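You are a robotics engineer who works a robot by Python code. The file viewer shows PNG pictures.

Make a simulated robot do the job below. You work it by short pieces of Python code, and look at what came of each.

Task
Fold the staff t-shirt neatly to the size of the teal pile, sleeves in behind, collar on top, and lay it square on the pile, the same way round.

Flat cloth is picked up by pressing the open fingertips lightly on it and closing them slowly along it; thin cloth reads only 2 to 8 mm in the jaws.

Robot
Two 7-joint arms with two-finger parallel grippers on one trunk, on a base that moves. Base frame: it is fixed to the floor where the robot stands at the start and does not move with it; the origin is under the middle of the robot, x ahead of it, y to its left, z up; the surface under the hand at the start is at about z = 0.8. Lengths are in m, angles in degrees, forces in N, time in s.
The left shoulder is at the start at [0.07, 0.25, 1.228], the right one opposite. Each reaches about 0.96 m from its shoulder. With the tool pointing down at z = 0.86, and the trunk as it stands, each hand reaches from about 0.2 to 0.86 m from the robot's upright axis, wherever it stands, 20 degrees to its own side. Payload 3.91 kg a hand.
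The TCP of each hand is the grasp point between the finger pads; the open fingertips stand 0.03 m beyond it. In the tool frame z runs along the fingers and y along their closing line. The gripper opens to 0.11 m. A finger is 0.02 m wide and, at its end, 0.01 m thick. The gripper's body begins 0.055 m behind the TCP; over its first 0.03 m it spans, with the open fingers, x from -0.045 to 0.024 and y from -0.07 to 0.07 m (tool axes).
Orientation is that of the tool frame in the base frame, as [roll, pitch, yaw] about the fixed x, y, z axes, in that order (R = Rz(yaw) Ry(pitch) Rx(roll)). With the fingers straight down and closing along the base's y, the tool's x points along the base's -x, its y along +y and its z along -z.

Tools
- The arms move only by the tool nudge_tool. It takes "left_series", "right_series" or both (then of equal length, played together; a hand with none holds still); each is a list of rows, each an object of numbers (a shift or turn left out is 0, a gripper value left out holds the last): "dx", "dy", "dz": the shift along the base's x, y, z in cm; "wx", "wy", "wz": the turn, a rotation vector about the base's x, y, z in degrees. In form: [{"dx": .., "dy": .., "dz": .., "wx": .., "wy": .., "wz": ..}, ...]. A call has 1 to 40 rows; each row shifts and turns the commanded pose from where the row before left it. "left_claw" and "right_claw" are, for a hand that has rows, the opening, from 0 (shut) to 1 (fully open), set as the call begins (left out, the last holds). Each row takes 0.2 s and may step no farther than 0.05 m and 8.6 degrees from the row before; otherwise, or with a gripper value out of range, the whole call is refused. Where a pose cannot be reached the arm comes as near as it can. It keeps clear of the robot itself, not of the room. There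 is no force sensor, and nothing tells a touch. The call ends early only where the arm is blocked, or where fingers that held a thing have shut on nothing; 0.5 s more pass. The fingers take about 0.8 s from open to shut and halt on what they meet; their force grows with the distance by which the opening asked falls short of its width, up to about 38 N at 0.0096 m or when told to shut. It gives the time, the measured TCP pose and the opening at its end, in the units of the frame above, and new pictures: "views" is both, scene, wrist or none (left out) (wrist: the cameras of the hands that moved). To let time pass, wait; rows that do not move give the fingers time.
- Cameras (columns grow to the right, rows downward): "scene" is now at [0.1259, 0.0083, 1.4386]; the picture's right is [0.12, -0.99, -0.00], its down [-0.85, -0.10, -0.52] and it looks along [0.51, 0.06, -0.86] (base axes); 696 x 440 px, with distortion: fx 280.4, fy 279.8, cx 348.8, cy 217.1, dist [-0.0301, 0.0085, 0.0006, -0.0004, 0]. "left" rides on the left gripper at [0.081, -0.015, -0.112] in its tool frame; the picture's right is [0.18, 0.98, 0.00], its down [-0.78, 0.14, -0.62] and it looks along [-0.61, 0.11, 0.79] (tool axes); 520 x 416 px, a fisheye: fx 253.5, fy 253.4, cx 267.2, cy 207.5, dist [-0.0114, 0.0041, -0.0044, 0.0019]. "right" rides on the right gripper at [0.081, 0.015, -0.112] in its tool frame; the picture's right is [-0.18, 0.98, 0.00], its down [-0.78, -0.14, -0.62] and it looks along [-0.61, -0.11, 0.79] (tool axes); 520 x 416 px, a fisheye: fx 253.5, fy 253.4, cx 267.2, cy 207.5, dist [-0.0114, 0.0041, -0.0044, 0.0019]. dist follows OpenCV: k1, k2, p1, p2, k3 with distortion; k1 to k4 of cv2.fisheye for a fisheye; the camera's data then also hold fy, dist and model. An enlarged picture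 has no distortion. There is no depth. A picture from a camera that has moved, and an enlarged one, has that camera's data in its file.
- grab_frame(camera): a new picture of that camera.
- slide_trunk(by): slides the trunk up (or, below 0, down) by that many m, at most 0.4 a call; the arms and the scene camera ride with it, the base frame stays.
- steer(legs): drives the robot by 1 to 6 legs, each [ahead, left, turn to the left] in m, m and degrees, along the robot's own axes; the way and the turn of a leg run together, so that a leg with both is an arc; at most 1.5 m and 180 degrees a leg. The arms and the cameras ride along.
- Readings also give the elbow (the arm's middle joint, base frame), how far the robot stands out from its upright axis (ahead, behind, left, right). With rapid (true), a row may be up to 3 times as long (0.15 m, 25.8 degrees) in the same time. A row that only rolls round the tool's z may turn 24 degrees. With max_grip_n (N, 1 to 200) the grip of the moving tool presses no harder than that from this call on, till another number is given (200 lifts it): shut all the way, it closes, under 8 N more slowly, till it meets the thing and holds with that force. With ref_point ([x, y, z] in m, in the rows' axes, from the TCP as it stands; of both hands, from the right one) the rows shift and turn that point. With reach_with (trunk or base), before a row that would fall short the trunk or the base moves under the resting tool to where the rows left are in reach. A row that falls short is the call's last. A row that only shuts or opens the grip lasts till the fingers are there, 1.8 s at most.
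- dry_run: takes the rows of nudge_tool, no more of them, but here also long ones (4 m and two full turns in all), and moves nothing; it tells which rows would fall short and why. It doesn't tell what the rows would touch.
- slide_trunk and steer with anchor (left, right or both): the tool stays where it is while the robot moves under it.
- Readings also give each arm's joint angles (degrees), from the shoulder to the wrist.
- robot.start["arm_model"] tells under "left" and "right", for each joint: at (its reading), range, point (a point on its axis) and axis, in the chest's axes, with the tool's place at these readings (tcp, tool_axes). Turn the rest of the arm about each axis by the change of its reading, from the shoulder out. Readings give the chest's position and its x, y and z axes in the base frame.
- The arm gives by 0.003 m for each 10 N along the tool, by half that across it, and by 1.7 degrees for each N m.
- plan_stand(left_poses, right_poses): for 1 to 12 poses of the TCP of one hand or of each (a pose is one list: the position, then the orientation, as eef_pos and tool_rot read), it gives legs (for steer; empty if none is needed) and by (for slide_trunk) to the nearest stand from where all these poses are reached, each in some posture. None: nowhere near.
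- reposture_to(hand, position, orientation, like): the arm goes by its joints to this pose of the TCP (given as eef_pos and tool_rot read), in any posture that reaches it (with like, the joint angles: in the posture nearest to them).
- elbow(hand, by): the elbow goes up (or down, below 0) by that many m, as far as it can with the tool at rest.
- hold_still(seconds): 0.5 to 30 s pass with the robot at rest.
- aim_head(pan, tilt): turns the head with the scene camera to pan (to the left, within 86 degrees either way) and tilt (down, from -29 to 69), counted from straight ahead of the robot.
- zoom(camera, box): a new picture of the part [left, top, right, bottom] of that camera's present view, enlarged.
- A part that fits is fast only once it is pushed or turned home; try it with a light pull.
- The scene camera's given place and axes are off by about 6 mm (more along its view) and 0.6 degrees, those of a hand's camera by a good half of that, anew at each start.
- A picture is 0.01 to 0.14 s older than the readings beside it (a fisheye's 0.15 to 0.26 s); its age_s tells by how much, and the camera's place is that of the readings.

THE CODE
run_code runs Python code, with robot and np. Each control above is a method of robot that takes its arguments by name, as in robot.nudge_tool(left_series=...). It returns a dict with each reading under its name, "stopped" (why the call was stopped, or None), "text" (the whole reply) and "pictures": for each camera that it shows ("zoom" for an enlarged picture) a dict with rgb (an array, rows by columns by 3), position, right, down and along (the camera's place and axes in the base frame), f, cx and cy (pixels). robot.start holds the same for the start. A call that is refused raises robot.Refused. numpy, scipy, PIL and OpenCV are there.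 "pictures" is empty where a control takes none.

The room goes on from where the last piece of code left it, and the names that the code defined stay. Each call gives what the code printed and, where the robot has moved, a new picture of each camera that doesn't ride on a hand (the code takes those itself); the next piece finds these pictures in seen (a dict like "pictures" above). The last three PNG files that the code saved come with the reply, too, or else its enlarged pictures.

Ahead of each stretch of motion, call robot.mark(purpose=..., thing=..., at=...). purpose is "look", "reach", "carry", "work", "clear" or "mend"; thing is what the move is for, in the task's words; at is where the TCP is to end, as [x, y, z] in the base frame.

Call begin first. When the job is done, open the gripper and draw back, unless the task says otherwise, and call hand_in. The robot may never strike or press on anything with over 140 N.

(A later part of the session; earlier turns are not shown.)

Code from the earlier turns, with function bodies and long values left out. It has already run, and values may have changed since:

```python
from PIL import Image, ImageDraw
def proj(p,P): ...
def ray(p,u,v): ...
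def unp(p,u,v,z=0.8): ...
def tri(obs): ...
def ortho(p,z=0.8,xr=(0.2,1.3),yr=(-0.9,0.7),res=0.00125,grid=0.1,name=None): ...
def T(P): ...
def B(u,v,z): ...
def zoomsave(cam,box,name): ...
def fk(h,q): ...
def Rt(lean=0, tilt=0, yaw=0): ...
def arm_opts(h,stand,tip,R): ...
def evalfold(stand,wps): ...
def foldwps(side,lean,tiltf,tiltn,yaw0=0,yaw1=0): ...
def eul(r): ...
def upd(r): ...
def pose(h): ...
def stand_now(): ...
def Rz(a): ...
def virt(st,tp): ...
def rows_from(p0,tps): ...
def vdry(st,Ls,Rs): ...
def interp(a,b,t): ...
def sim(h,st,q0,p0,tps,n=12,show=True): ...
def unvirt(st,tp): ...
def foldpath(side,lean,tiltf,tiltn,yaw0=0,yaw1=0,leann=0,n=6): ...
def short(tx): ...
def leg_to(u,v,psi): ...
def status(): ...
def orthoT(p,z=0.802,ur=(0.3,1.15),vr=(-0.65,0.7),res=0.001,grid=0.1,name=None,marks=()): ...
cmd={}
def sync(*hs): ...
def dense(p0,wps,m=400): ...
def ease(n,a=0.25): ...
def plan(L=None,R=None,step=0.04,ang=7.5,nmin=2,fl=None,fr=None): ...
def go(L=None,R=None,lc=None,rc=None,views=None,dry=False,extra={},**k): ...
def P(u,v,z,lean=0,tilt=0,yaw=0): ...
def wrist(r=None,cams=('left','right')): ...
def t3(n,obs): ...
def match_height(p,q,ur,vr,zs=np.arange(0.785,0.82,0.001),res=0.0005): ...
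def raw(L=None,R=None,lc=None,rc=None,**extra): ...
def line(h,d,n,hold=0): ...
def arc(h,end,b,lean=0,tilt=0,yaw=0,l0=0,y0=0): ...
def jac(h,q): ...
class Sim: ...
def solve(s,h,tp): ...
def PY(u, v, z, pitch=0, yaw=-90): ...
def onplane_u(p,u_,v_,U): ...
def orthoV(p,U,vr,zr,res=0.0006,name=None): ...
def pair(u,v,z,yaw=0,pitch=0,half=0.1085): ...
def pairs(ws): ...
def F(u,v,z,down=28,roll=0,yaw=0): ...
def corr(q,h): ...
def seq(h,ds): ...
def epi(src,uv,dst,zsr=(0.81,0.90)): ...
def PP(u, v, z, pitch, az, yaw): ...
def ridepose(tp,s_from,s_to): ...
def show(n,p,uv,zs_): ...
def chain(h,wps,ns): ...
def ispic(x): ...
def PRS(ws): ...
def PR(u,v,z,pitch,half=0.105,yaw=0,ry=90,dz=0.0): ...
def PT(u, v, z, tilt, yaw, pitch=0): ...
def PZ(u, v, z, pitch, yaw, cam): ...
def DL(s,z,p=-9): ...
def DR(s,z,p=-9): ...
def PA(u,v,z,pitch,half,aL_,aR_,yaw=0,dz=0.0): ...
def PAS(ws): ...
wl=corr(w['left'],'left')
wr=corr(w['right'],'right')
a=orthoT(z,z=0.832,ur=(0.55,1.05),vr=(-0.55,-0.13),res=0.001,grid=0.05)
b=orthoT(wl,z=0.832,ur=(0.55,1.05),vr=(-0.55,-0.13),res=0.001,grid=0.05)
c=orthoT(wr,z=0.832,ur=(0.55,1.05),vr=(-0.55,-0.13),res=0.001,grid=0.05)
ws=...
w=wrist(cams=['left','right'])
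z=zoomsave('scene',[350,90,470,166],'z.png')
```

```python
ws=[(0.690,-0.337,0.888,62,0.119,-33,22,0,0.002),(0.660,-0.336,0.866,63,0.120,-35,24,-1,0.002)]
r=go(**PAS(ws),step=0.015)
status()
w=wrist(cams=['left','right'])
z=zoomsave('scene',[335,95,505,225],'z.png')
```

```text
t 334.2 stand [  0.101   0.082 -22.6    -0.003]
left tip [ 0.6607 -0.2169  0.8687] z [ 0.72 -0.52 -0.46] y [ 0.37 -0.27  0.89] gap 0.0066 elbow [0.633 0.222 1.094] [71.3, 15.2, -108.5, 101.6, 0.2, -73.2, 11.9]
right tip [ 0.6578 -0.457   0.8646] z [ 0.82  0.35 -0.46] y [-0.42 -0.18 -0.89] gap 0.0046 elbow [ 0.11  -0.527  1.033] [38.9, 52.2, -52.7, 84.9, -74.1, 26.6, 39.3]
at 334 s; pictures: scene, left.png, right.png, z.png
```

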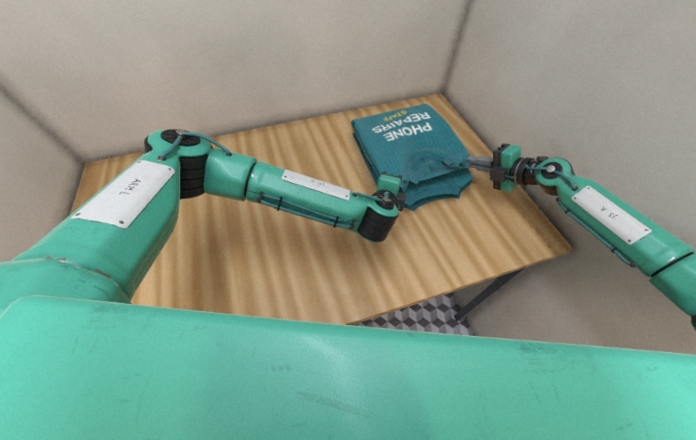

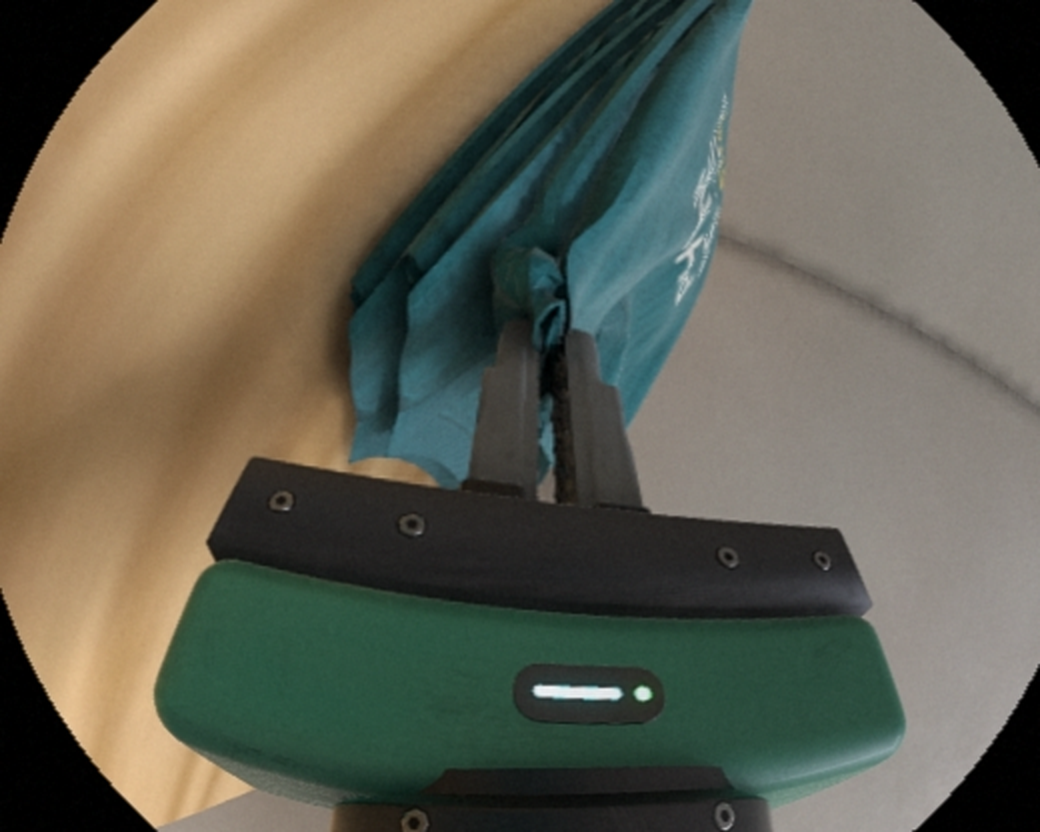

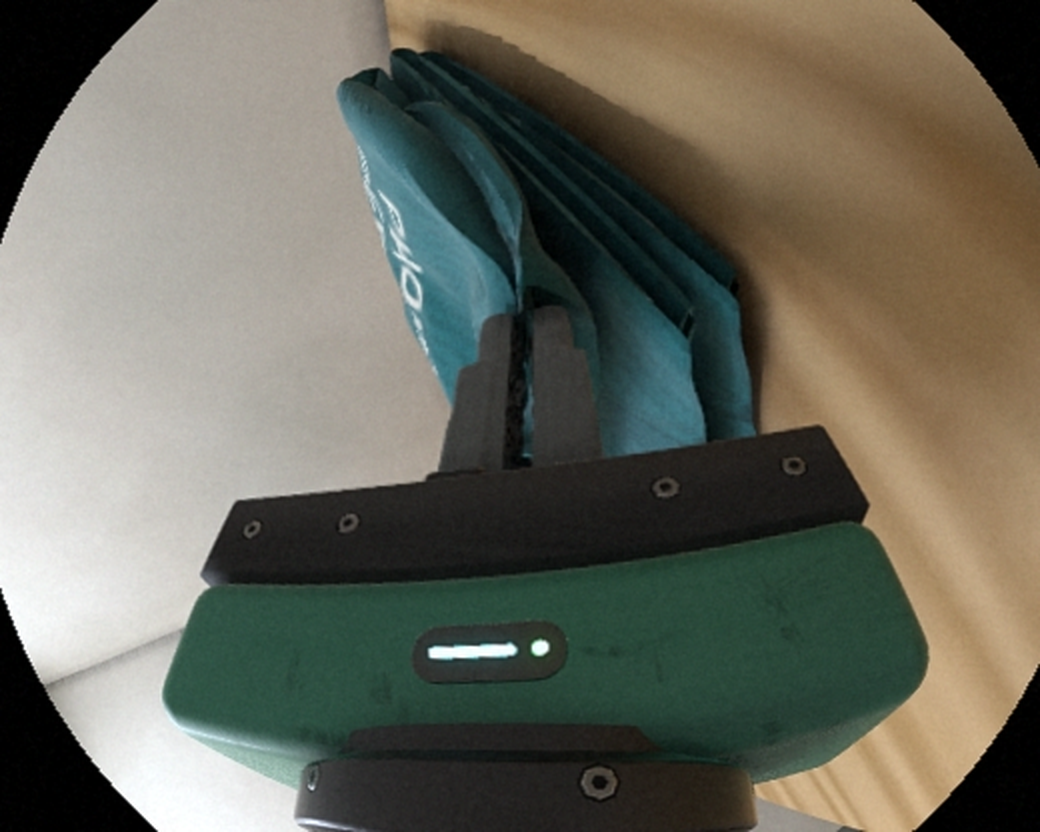

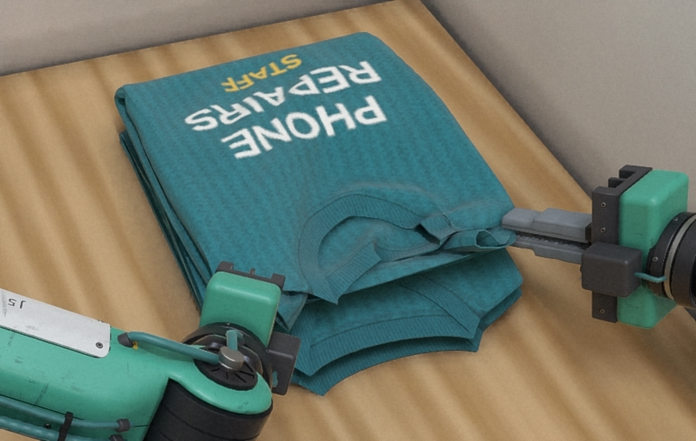

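```python
wl=corr(w['left'],'left'); wr=corr(w['right'],'right')
t3('my FR',[(z,372,34),(wr,176,40)])
print('my FL',T(unp(z,117,92,0.85)))
a=orthoT(z,z=0.852,ur=(0.55,1.05),vr=(-0.55,-0.13),res=0.0006,grid=0.05,name='o.png',marks=[(0.645,-0.201),(0.63,-0.476),(0.60,-0.259),(0.598,-0.402),(0.962,-0.217),(0.945,-0.487)])
z1=zoomsave('scene',[390,140,480,197],'z1.png')
```

```text
my FR [ 0.9366 -0.465   0.8643] [0.01 0.01]
my FL [ 0.9587 -0.2083  0.85  ]
at 334 s; pictures: o.png, z1.png
```

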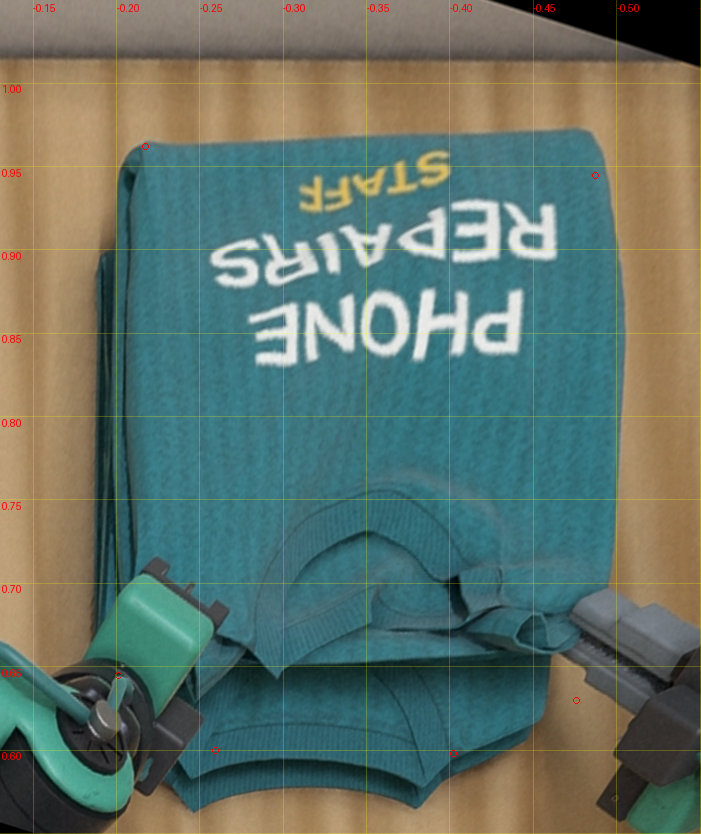

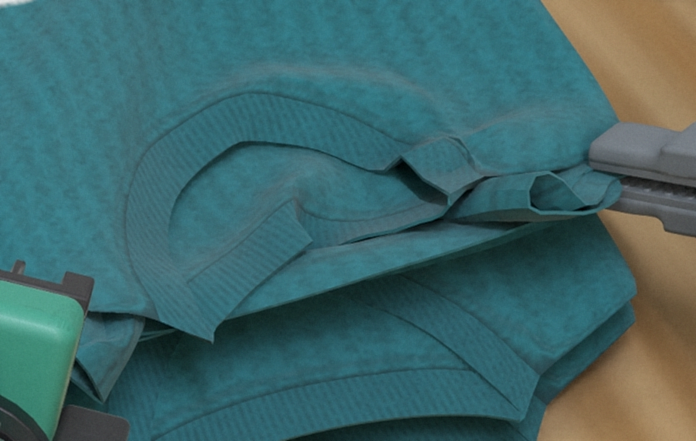

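```python
r=go(**PAS([(0.647,-0.334,0.858,64,0.121,-36,26,-1.5,0.003)]),step=0.008)
robot.mark(purpose='work',thing='shoulders of the staff t-shirt, smoothing them out',at=B(0.645,-0.198,0.858).tolist())
r=raw(L=[cmd['left']]*2,R=[cmd['right']]*2,lc=0,rc=0,max_grip_n=2)
status()
r=go(**PAS([(0.645,-0.334,0.857,64,0.133,-36,26,-1.5,0.003)]),step=0.004)
status()
w=wrist(cams=['left','right'])
z1=zoomsave('scene',[380,135,490,205],'z1.png')
```

```text
t 336.5 stand [  0.101   0.082 -22.6    -0.003]
left tip [ 0.6489 -0.2135  0.8614] z [ 0.71 -0.55 -0.44] y [ 0.35 -0.27  0.9 ] gap 0.0075 elbow [0.631 0.227 1.086] [70.0, 15.7, -109.5, 102.7, -3.3, -73.0, 12.9]
right tip [ 0.6438 -0.4558  0.8555] z [ 0.82  0.37 -0.44] y [-0.4  -0.18 -0.9 ] gap 0.0058 elbow [ 0.098 -0.523  1.024] [35.2, 52.3, -49.3, 84.8, -69.3, 28.0, 32.4]
t 337.9 stand [  0.101   0.082 -22.6    -0.003]
left tip [ 0.6477 -0.2022  0.8606] z [ 0.71 -0.55 -0.44] y [ 0.35 -0.27  0.9 ] gap 0.0076 elbow [0.633 0.238 1.086] [69.8, 17.2, -109.8, 104.3, -4.2, -73.3, 13.1]
right tip [ 0.6413 -0.4672  0.8546] z [ 0.82  0.38 -0.44] y [-0.4  -0.18 -0.9 ] gap 0.006 elbow [ 0.095 -0.523  1.023] [34.7, 52.3, -47.9, 83.4, -67.4, 29.8, 29.9]
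at 338 s; pictures: scene, left.png, right.png, z1.png
```

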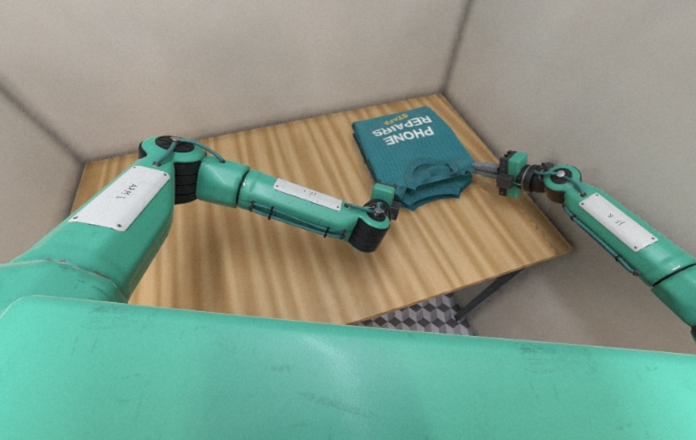

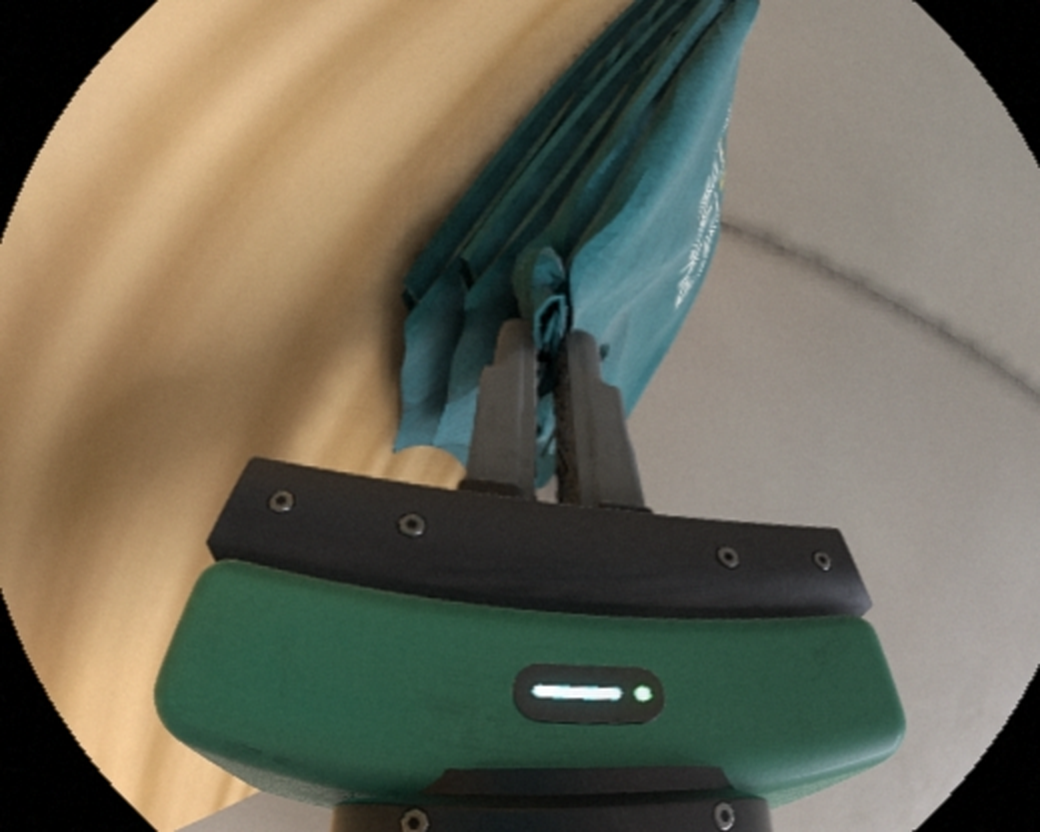

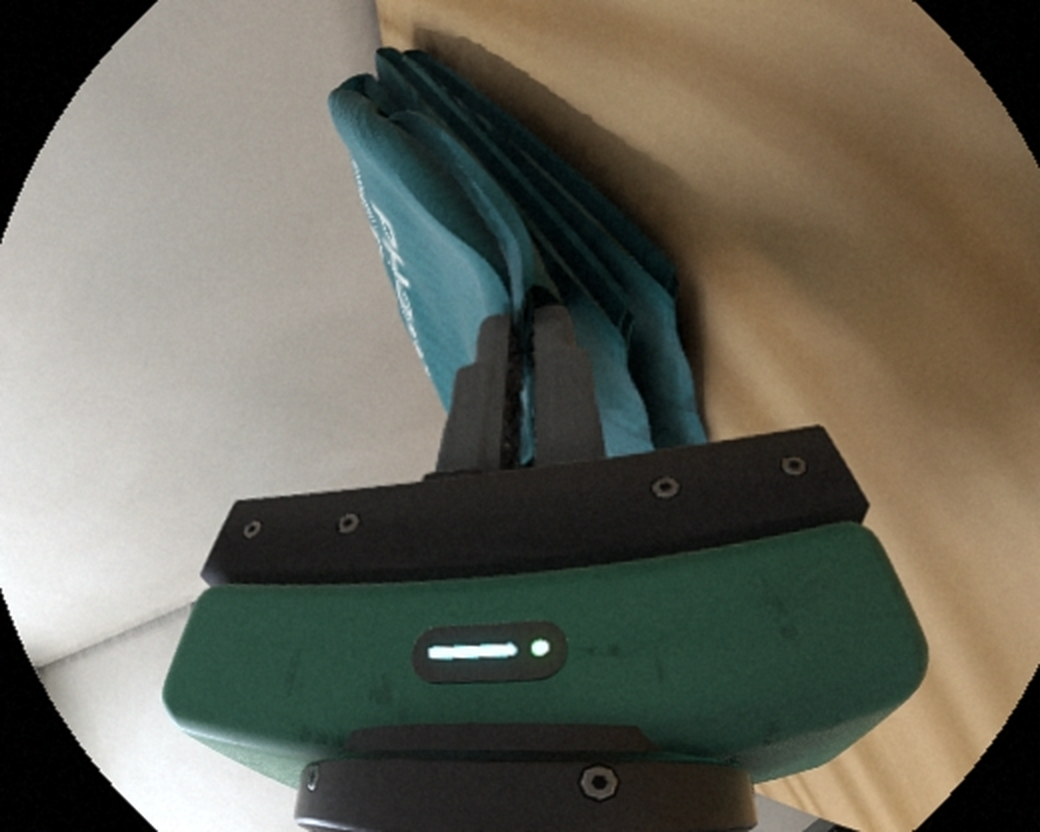

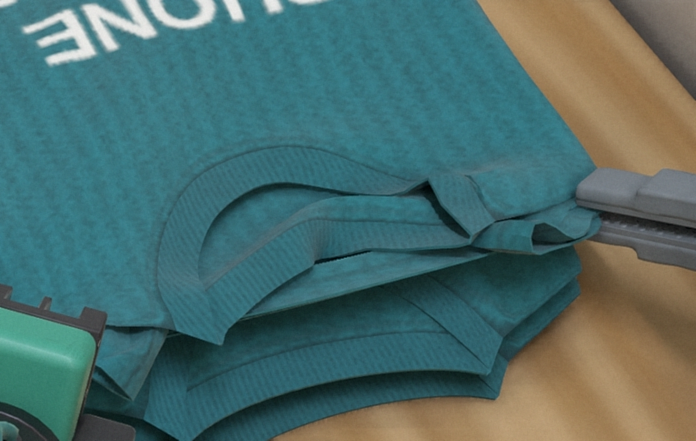

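```python
z=zoomsave('scene',[335,95,505,225],'z.png')
PM=[(0.645,-0.201),(0.63,-0.476),(0.60,-0.259),(0.598,-0.402),(0.962,-0.217),(0.945,-0.487)]
a=orthoT(z,z=0.86,ur=(0.55,1.02),vr=(-0.55,-0.13),res=0.0006,grid=0.05,name='o.png',marks=PM)
z1=zoomsave('scene',[425,150,485,188],'z1.png')
```

```text
at 338 s; pictures: z.png, o.png, z1.png
```

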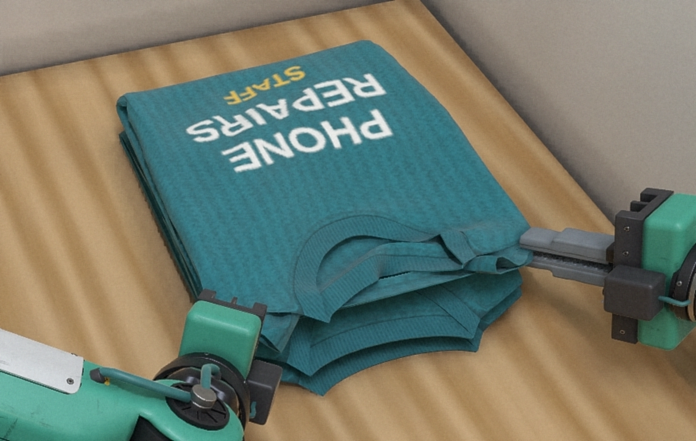

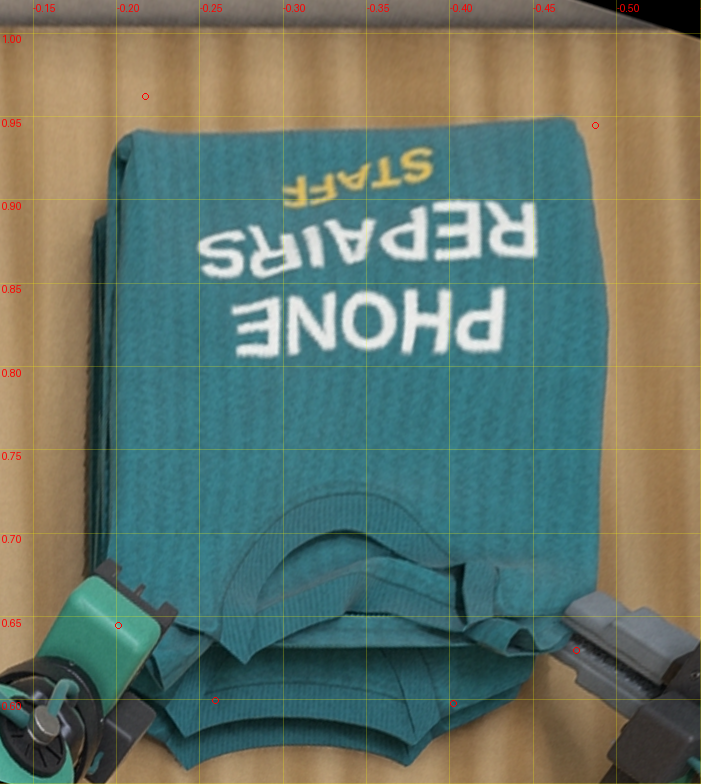

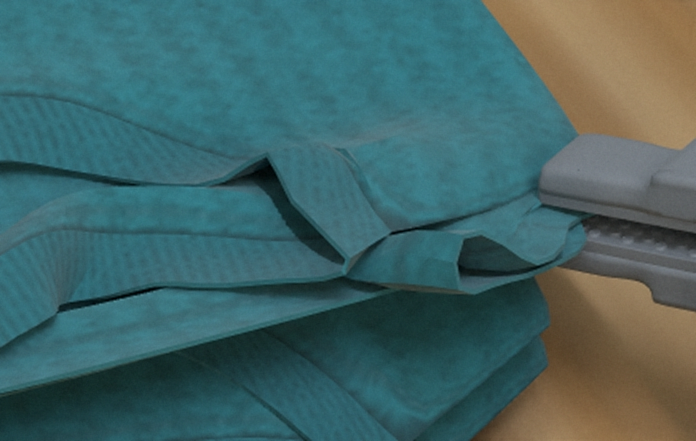

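```python
robot.mark(purpose='clear',thing='staff t-shirt on the pile',at=B(0.57,-0.48,0.88).tolist())
r=raw(L=[cmd['left']]*2,R=[cmd['right']]*2,lc=0.016/0.11,rc=0.015/0.11,max_grip_n=35)
status()
r=go(**PAS([(0.615,-0.333,0.856,64,0.135,-36,26,-1.5,0.003),(0.585,-0.332,0.862,63,0.14,-35,25,-1.5,0.003),(0.555,-0.325,0.895,58,0.155,-33,22,-1.5,0.003)]),step=0.016)
status()
w=wrist(cams=['left','right'])
z=zoomsave('scene',[335,95,505,225],'z.png')
```

```text
t 338.9 stand [  0.101   0.082 -22.6    -0.003]
left tip [ 0.6472 -0.2019  0.8604] z [ 0.71 -0.55 -0.44] y [ 0.35 -0.27  0.9 ] gap 0.0156 elbow [0.633 0.238 1.086] [69.8, 17.2, -109.8, 104.4, -4.1, -73.3, 13.0]
right tip [ 0.6411 -0.468   0.8547] z [ 0.82  0.38 -0.43] y [-0.39 -0.18 -0.9 ] gap 0.015 elbow [ 0.095 -0.522  1.021] [34.3, 52.2, -47.4, 83.3, -67.0, 29.6, 29.0]
t 341.2 stand [  0.101   0.082 -22.6    -0.002]
left tip [ 0.5583 -0.1707  0.8987] z [ 0.7  -0.48 -0.53] y [ 0.43 -0.3   0.85] gap 0.0156 elbow [0.629 0.222 1.083] [69.3, 15.0, -106.9, 118.5, 3.8, -91.1, 11.0]
right tip [ 0.5525 -0.4758  0.8897] z [ 0.8   0.3  -0.52] y [-0.49 -0.18 -0.85] gap 0.015 elbow [ 0.016 -0.555  1.101] [33.0, 69.2, -52.9, 101.0, -76.1, 22.5, 49.5]
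at 341 s; pictures: scene, left.png, right.png, z.png
```

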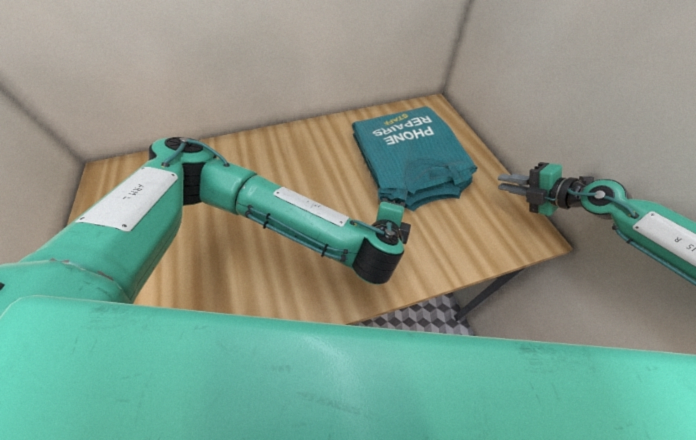

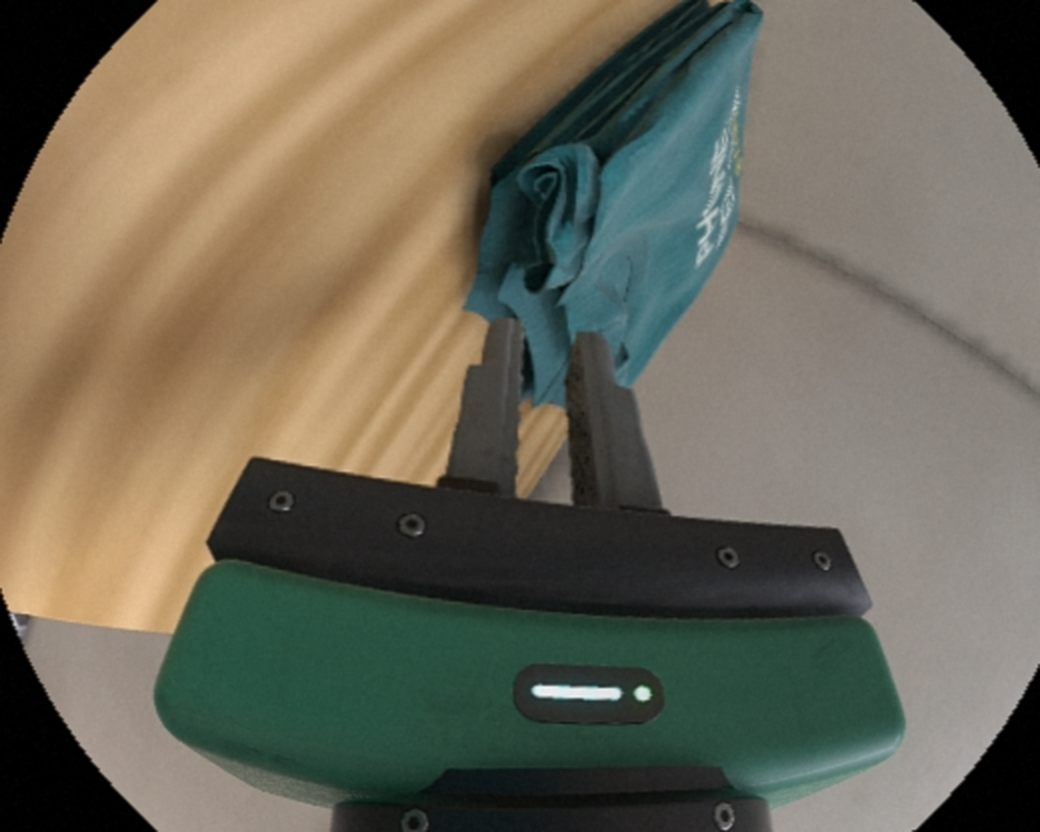

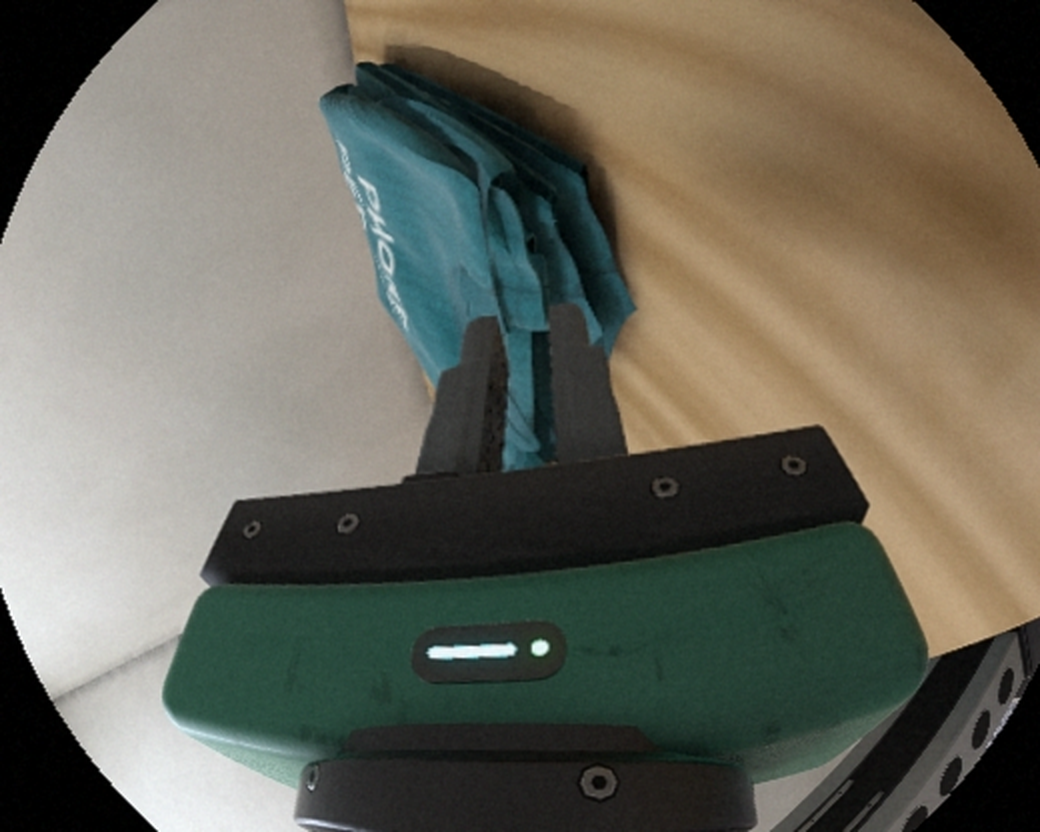

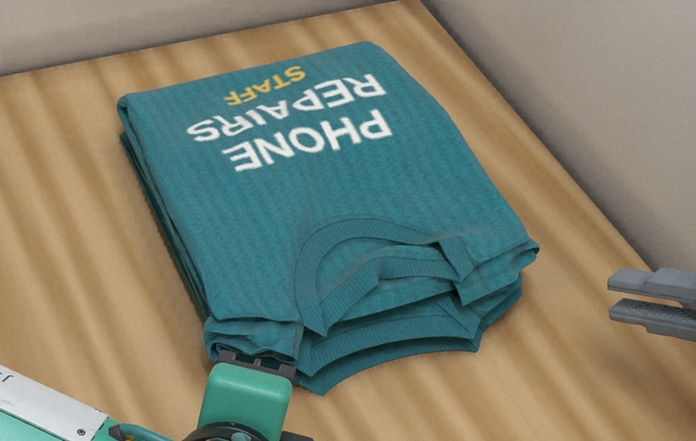

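```python
a=orthoT(z,z=0.852,ur=(0.53,1.0),vr=(-0.55,-0.13),res=0.0006,grid=0.05,name='o.png',marks=PM)
z1=zoomsave('scene',[370,145,485,218],'z1.png')
zl=zoomsave('left',[220,50,340,190],'zl.png')
```

```text
at 341 s; pictures: o.png, z1.png, zl.png
```

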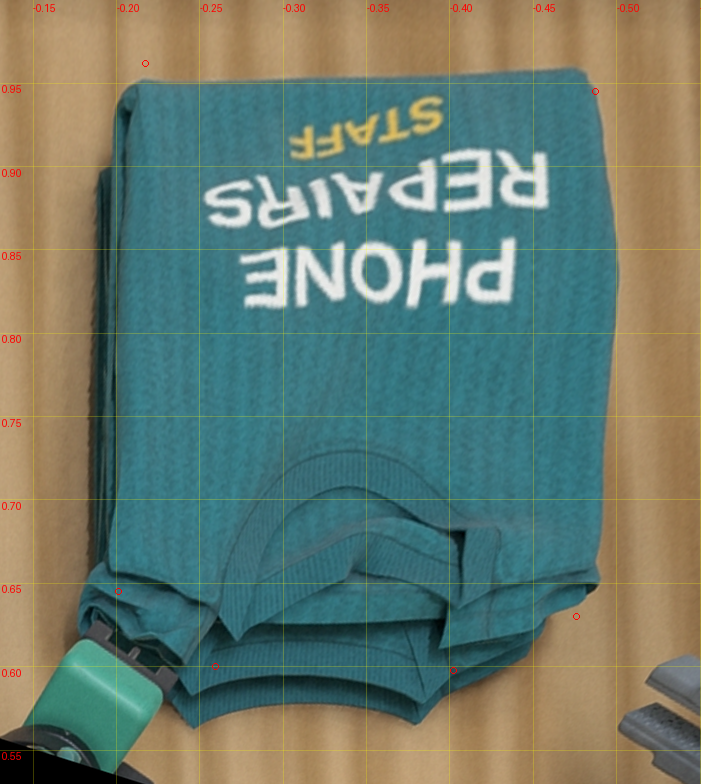

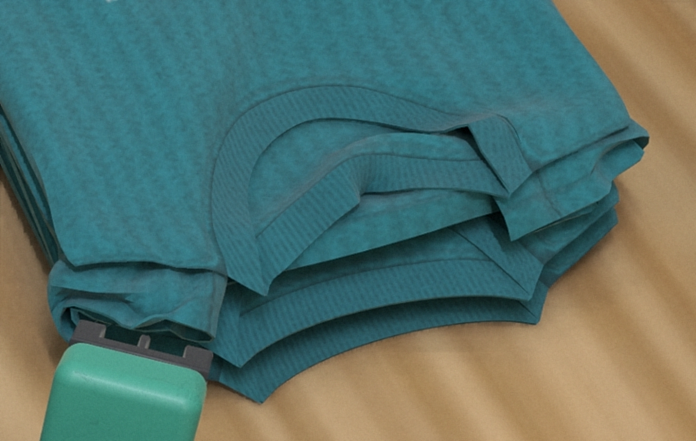

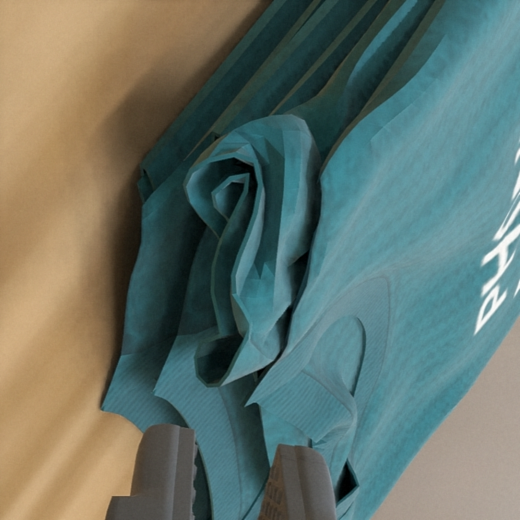

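```python
zlc=corr(zl,'left')
t3('L shoulder',[(z1,62,258),(zlc,320,178)])
t3('L collar tip',[(z1,268,295),(zlc,247,403)])
t3('L hem flap',[(z1,212,340),(zlc,222,385)])
t3('pile top tip',[(z1,241,367),(zlc,155,393)])
t3('pile bot tip',[(z1,259,403),(zlc,102,409)])
t3('R collar tent',[(z1,470,127),(zlc,349,462)])
zr=zoomsave('right',[200,60,340,230],'zr.png')
zr2=zoomsave('right',[150,20,330,200],'zr2.png')
z2=zoomsave('scene',[425,145,485,190],'z2.png')
```

```text
L shoulder [ 0.6535 -0.1872  0.8665] [0.0009 0.0009]
L collar tip [ 0.6268 -0.2776  0.8438] [0.005 0.005]
L hem flap [ 0.6079 -0.2401  0.8497] [0.0057 0.0057]
pile top tip [ 0.608  -0.2617  0.8181] [0.0039 0.0039]
pile bot tip [ 0.5979 -0.2711  0.7978] [0.0032 0.0032]
R collar tent [ 0.6878 -0.4083  0.8543] [0.0077 0.0077]
at 341 s; pictures: zr.png, zr2.png, z2.png
```

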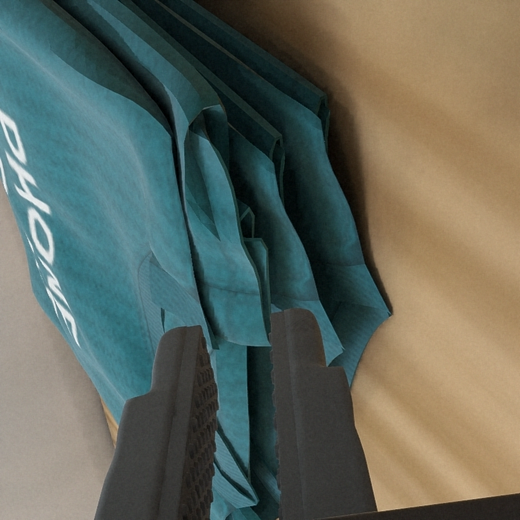

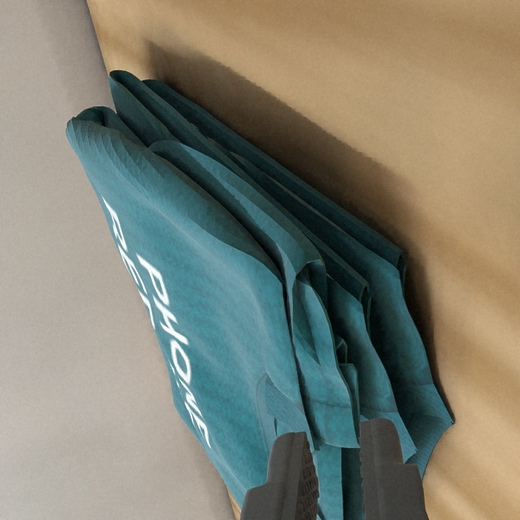

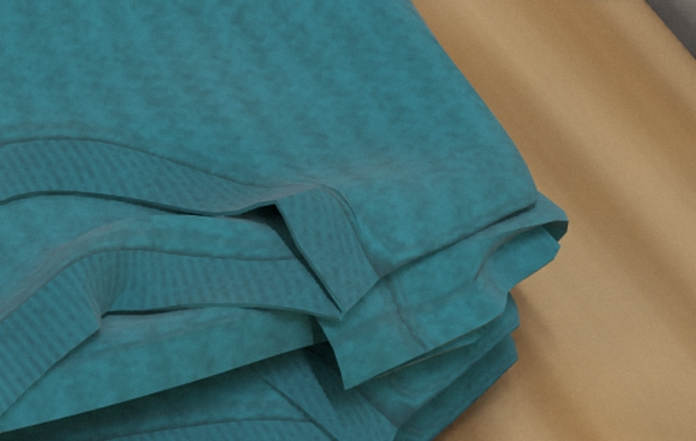

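```python
zrc=corr(zr,'right'); zr2c=corr(zr2,'right')
t3('R shoulder',[(z2,538,203),(zrc,171,133)])
t3('R collar tip',[(z2,341,318),(zrc,214,350)])
t3('R hem flap corner',[(z2,345,389),(zrc,268,346)])
t3('R hem outer',[(z2,567,222),(zrc,222,105)])
t3('R tent',[(z2,277,204),(zrc,163,310)])
t3('pile top tip',[(z1,528,300),(zrc,342,350)])
t3('pile bot tip',[(z1,537,323),(zrc,392,314)])
t3('pile top sh',[(z2,519,322),(zrc,279,135)])
t3('pile bot sh',[(z2,517,360),(zrc,327,97)])
t3('L collar tip',[(z1,268,295),(zrc,257,502)])
t3('P of PHONE',[(z,391,135),(zr2c,160,268)])
t3('R of REPAIRS',[(z,385,93),(zr2c,122,224)])
t3('far right',[(z,368,41),(zr2c,70,122)])
```

```text
R shoulder [ 0.6492 -0.4753  0.8576] [0.0042 0.0042]
R collar tip [ 0.6253 -0.3969  0.8593] [0.0041 0.0041]
R hem flap corner [ 0.6139 -0.3986  0.8407] [0.0039 0.0039]
R hem outer [ 0.6431 -0.4854  0.8464] [0.0085 0.0085]
R tent [ 0.6624 -0.3938  0.8656] [0.0069 0.0069]
pile top tip [ 0.5927 -0.4034  0.8204] [0.0038 0.0038]
pile bot tip [ 0.5902 -0.4143  0.8006] [0.0045 0.0045]
pile top sh [ 0.6321 -0.4726  0.8258] [0.0034 0.0034]
pile bot sh [ 0.6317 -0.4798  0.8069] [0.0031 0.0031]
L collar tip [ 0.6166 -0.2762  0.8427] [0.0044 0.0044]
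P of PHONE [ 0.7969 -0.4172  0.8686] [0.0038 0.0038]
R of REPAIRS [ 0.8408 -0.4297  0.8763] [0.0065 0.0065]
far right [ 0.9304 -0.4591  0.8686] [0.0045 0.0045]
at 341 s; pictures: none, as the robot has not moved
```

```python
zs=zoomsave('scene',[345,100,455,170],'zs.png')
zl2=zoomsave('left',[300,0,420,160],'zl2.png')
zr3=zoomsave('right',[140,30,260,190],'zr3.png')
```

```text
at 341 s; pictures: zs.png, zl2.png, zr3.png
```

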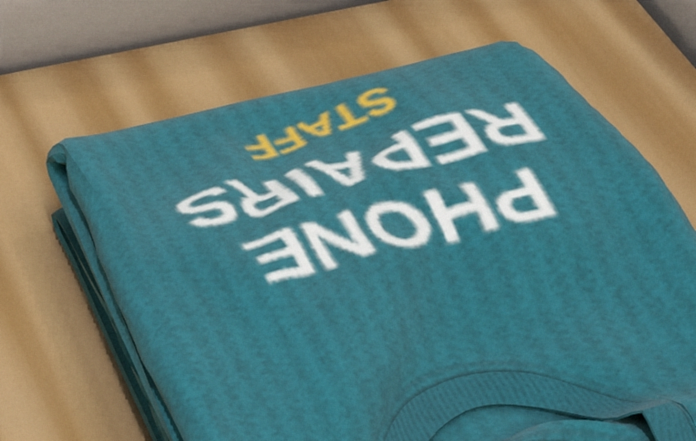

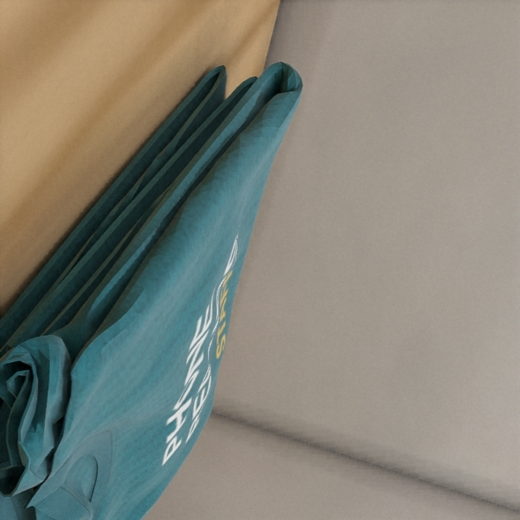

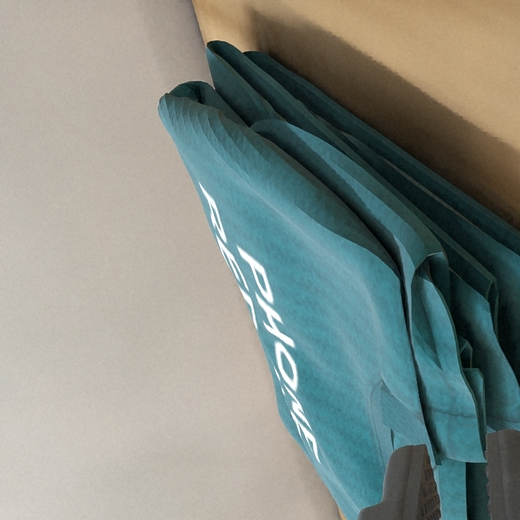

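```python
def PE(h,u,v,z,pitch,az,gap):
    # pose by the leading edge of the lower pad
    a=np.array([np.cos(np.radians(az)),np.sin(np.radians(az)),0]); p=np.radians(pitch)
    n=-np.cos(p)*a-np.sin(p)*np.array([0,0,1.])
    q=np.array([u,v,z])-n*gap/2
    return PZ(*q,pitch,az,-90 if h=='left' else 90)
S=Sim()
Lp=PE('left',0.585,-0.245,0.85,62,-30,0.024); Rp=PE('right',0.595,-0.36,0.852,62,18,0.024)
S.move('pre',L=[Lp],R=[Rp])
robot.mark(purpose='reach',thing='collar of the staff t-shirt',at=B(0.63,-0.40,0.87).tolist())
r=go(L=[PE('left',0.56,-0.215,0.872,60,-32,0.024),Lp],R=[PE('right',0.565,-0.40,0.872,60,20,0.024),Rp],lc=0.024/0.11,rc=0.024/0.11,step=0.025)
status()
w=wrist(cams=['left','right'])
z1=zoomsave('scene',[370,145,485,218],'z1.png')
```

```text
pre [  0.1    0.08 -22.6   -0.  ]
    l [  66    5 -107   98    1  -86   13] tip [ 0.59 -0.25  0.86] elb [0.6  0.16 1.06] vext 0.219 err 0.0
    r [  30   55  -53  105 -125   21   92] tip [ 0.6  -0.36  0.86] elb [ 0.06 -0.52  1.02] vext -0.55 err 0.0
t 343.2 stand [  0.101   0.082 -22.6    -0.002]
left tip [ 0.5883 -0.2482  0.861 ] z [ 0.76 -0.44 -0.47] y [ 0.41 -0.23  0.88] gap 0.0236 elbow [0.602 0.159 1.058] [65.9, 5.1, -106.6, 99.6, 0.4, -87.1, 13.2]
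right tip [ 0.6002 -0.3594  0.8636] z [ 0.84  0.28 -0.47] y [-0.45 -0.14 -0.88] gap 0.024 elbow [ 0.062 -0.525  1.025] [29.2, 55.8, -52.4, 106.7, -126.3, 20.9, 93.1]
at 343 s; pictures: scene, left.png, right.png, z1.png
```

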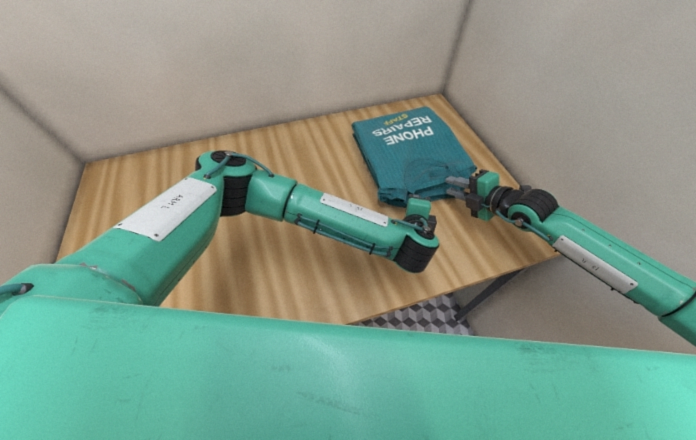

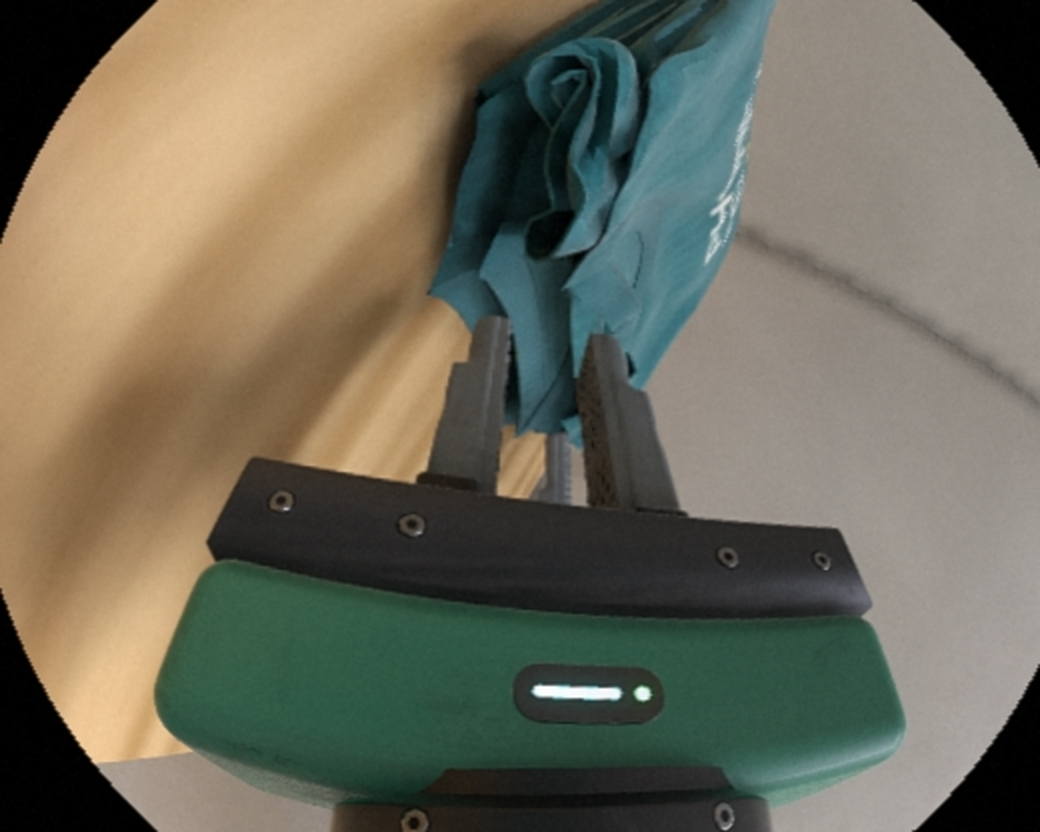

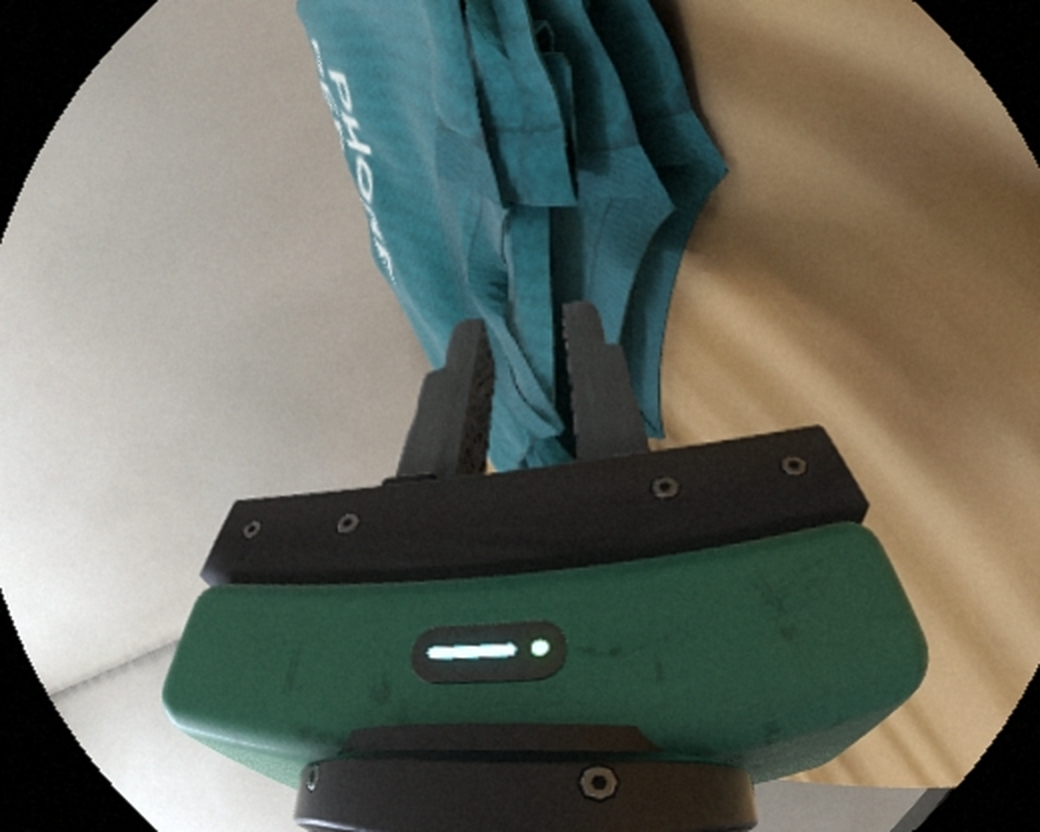

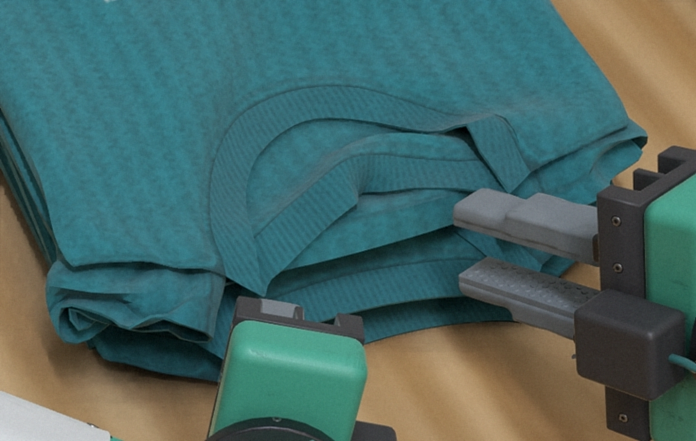

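```python
zl3=zoomsave('left',[230,90,350,230],'zl3.png')
zr4=zoomsave('right',[200,60,340,230],'zr4.png')
z5=zoomsave('scene',[400,158,465,200],'z5.png')
```

```text
at 343 s; pictures: zl3.png, zr4.png, z5.png
```

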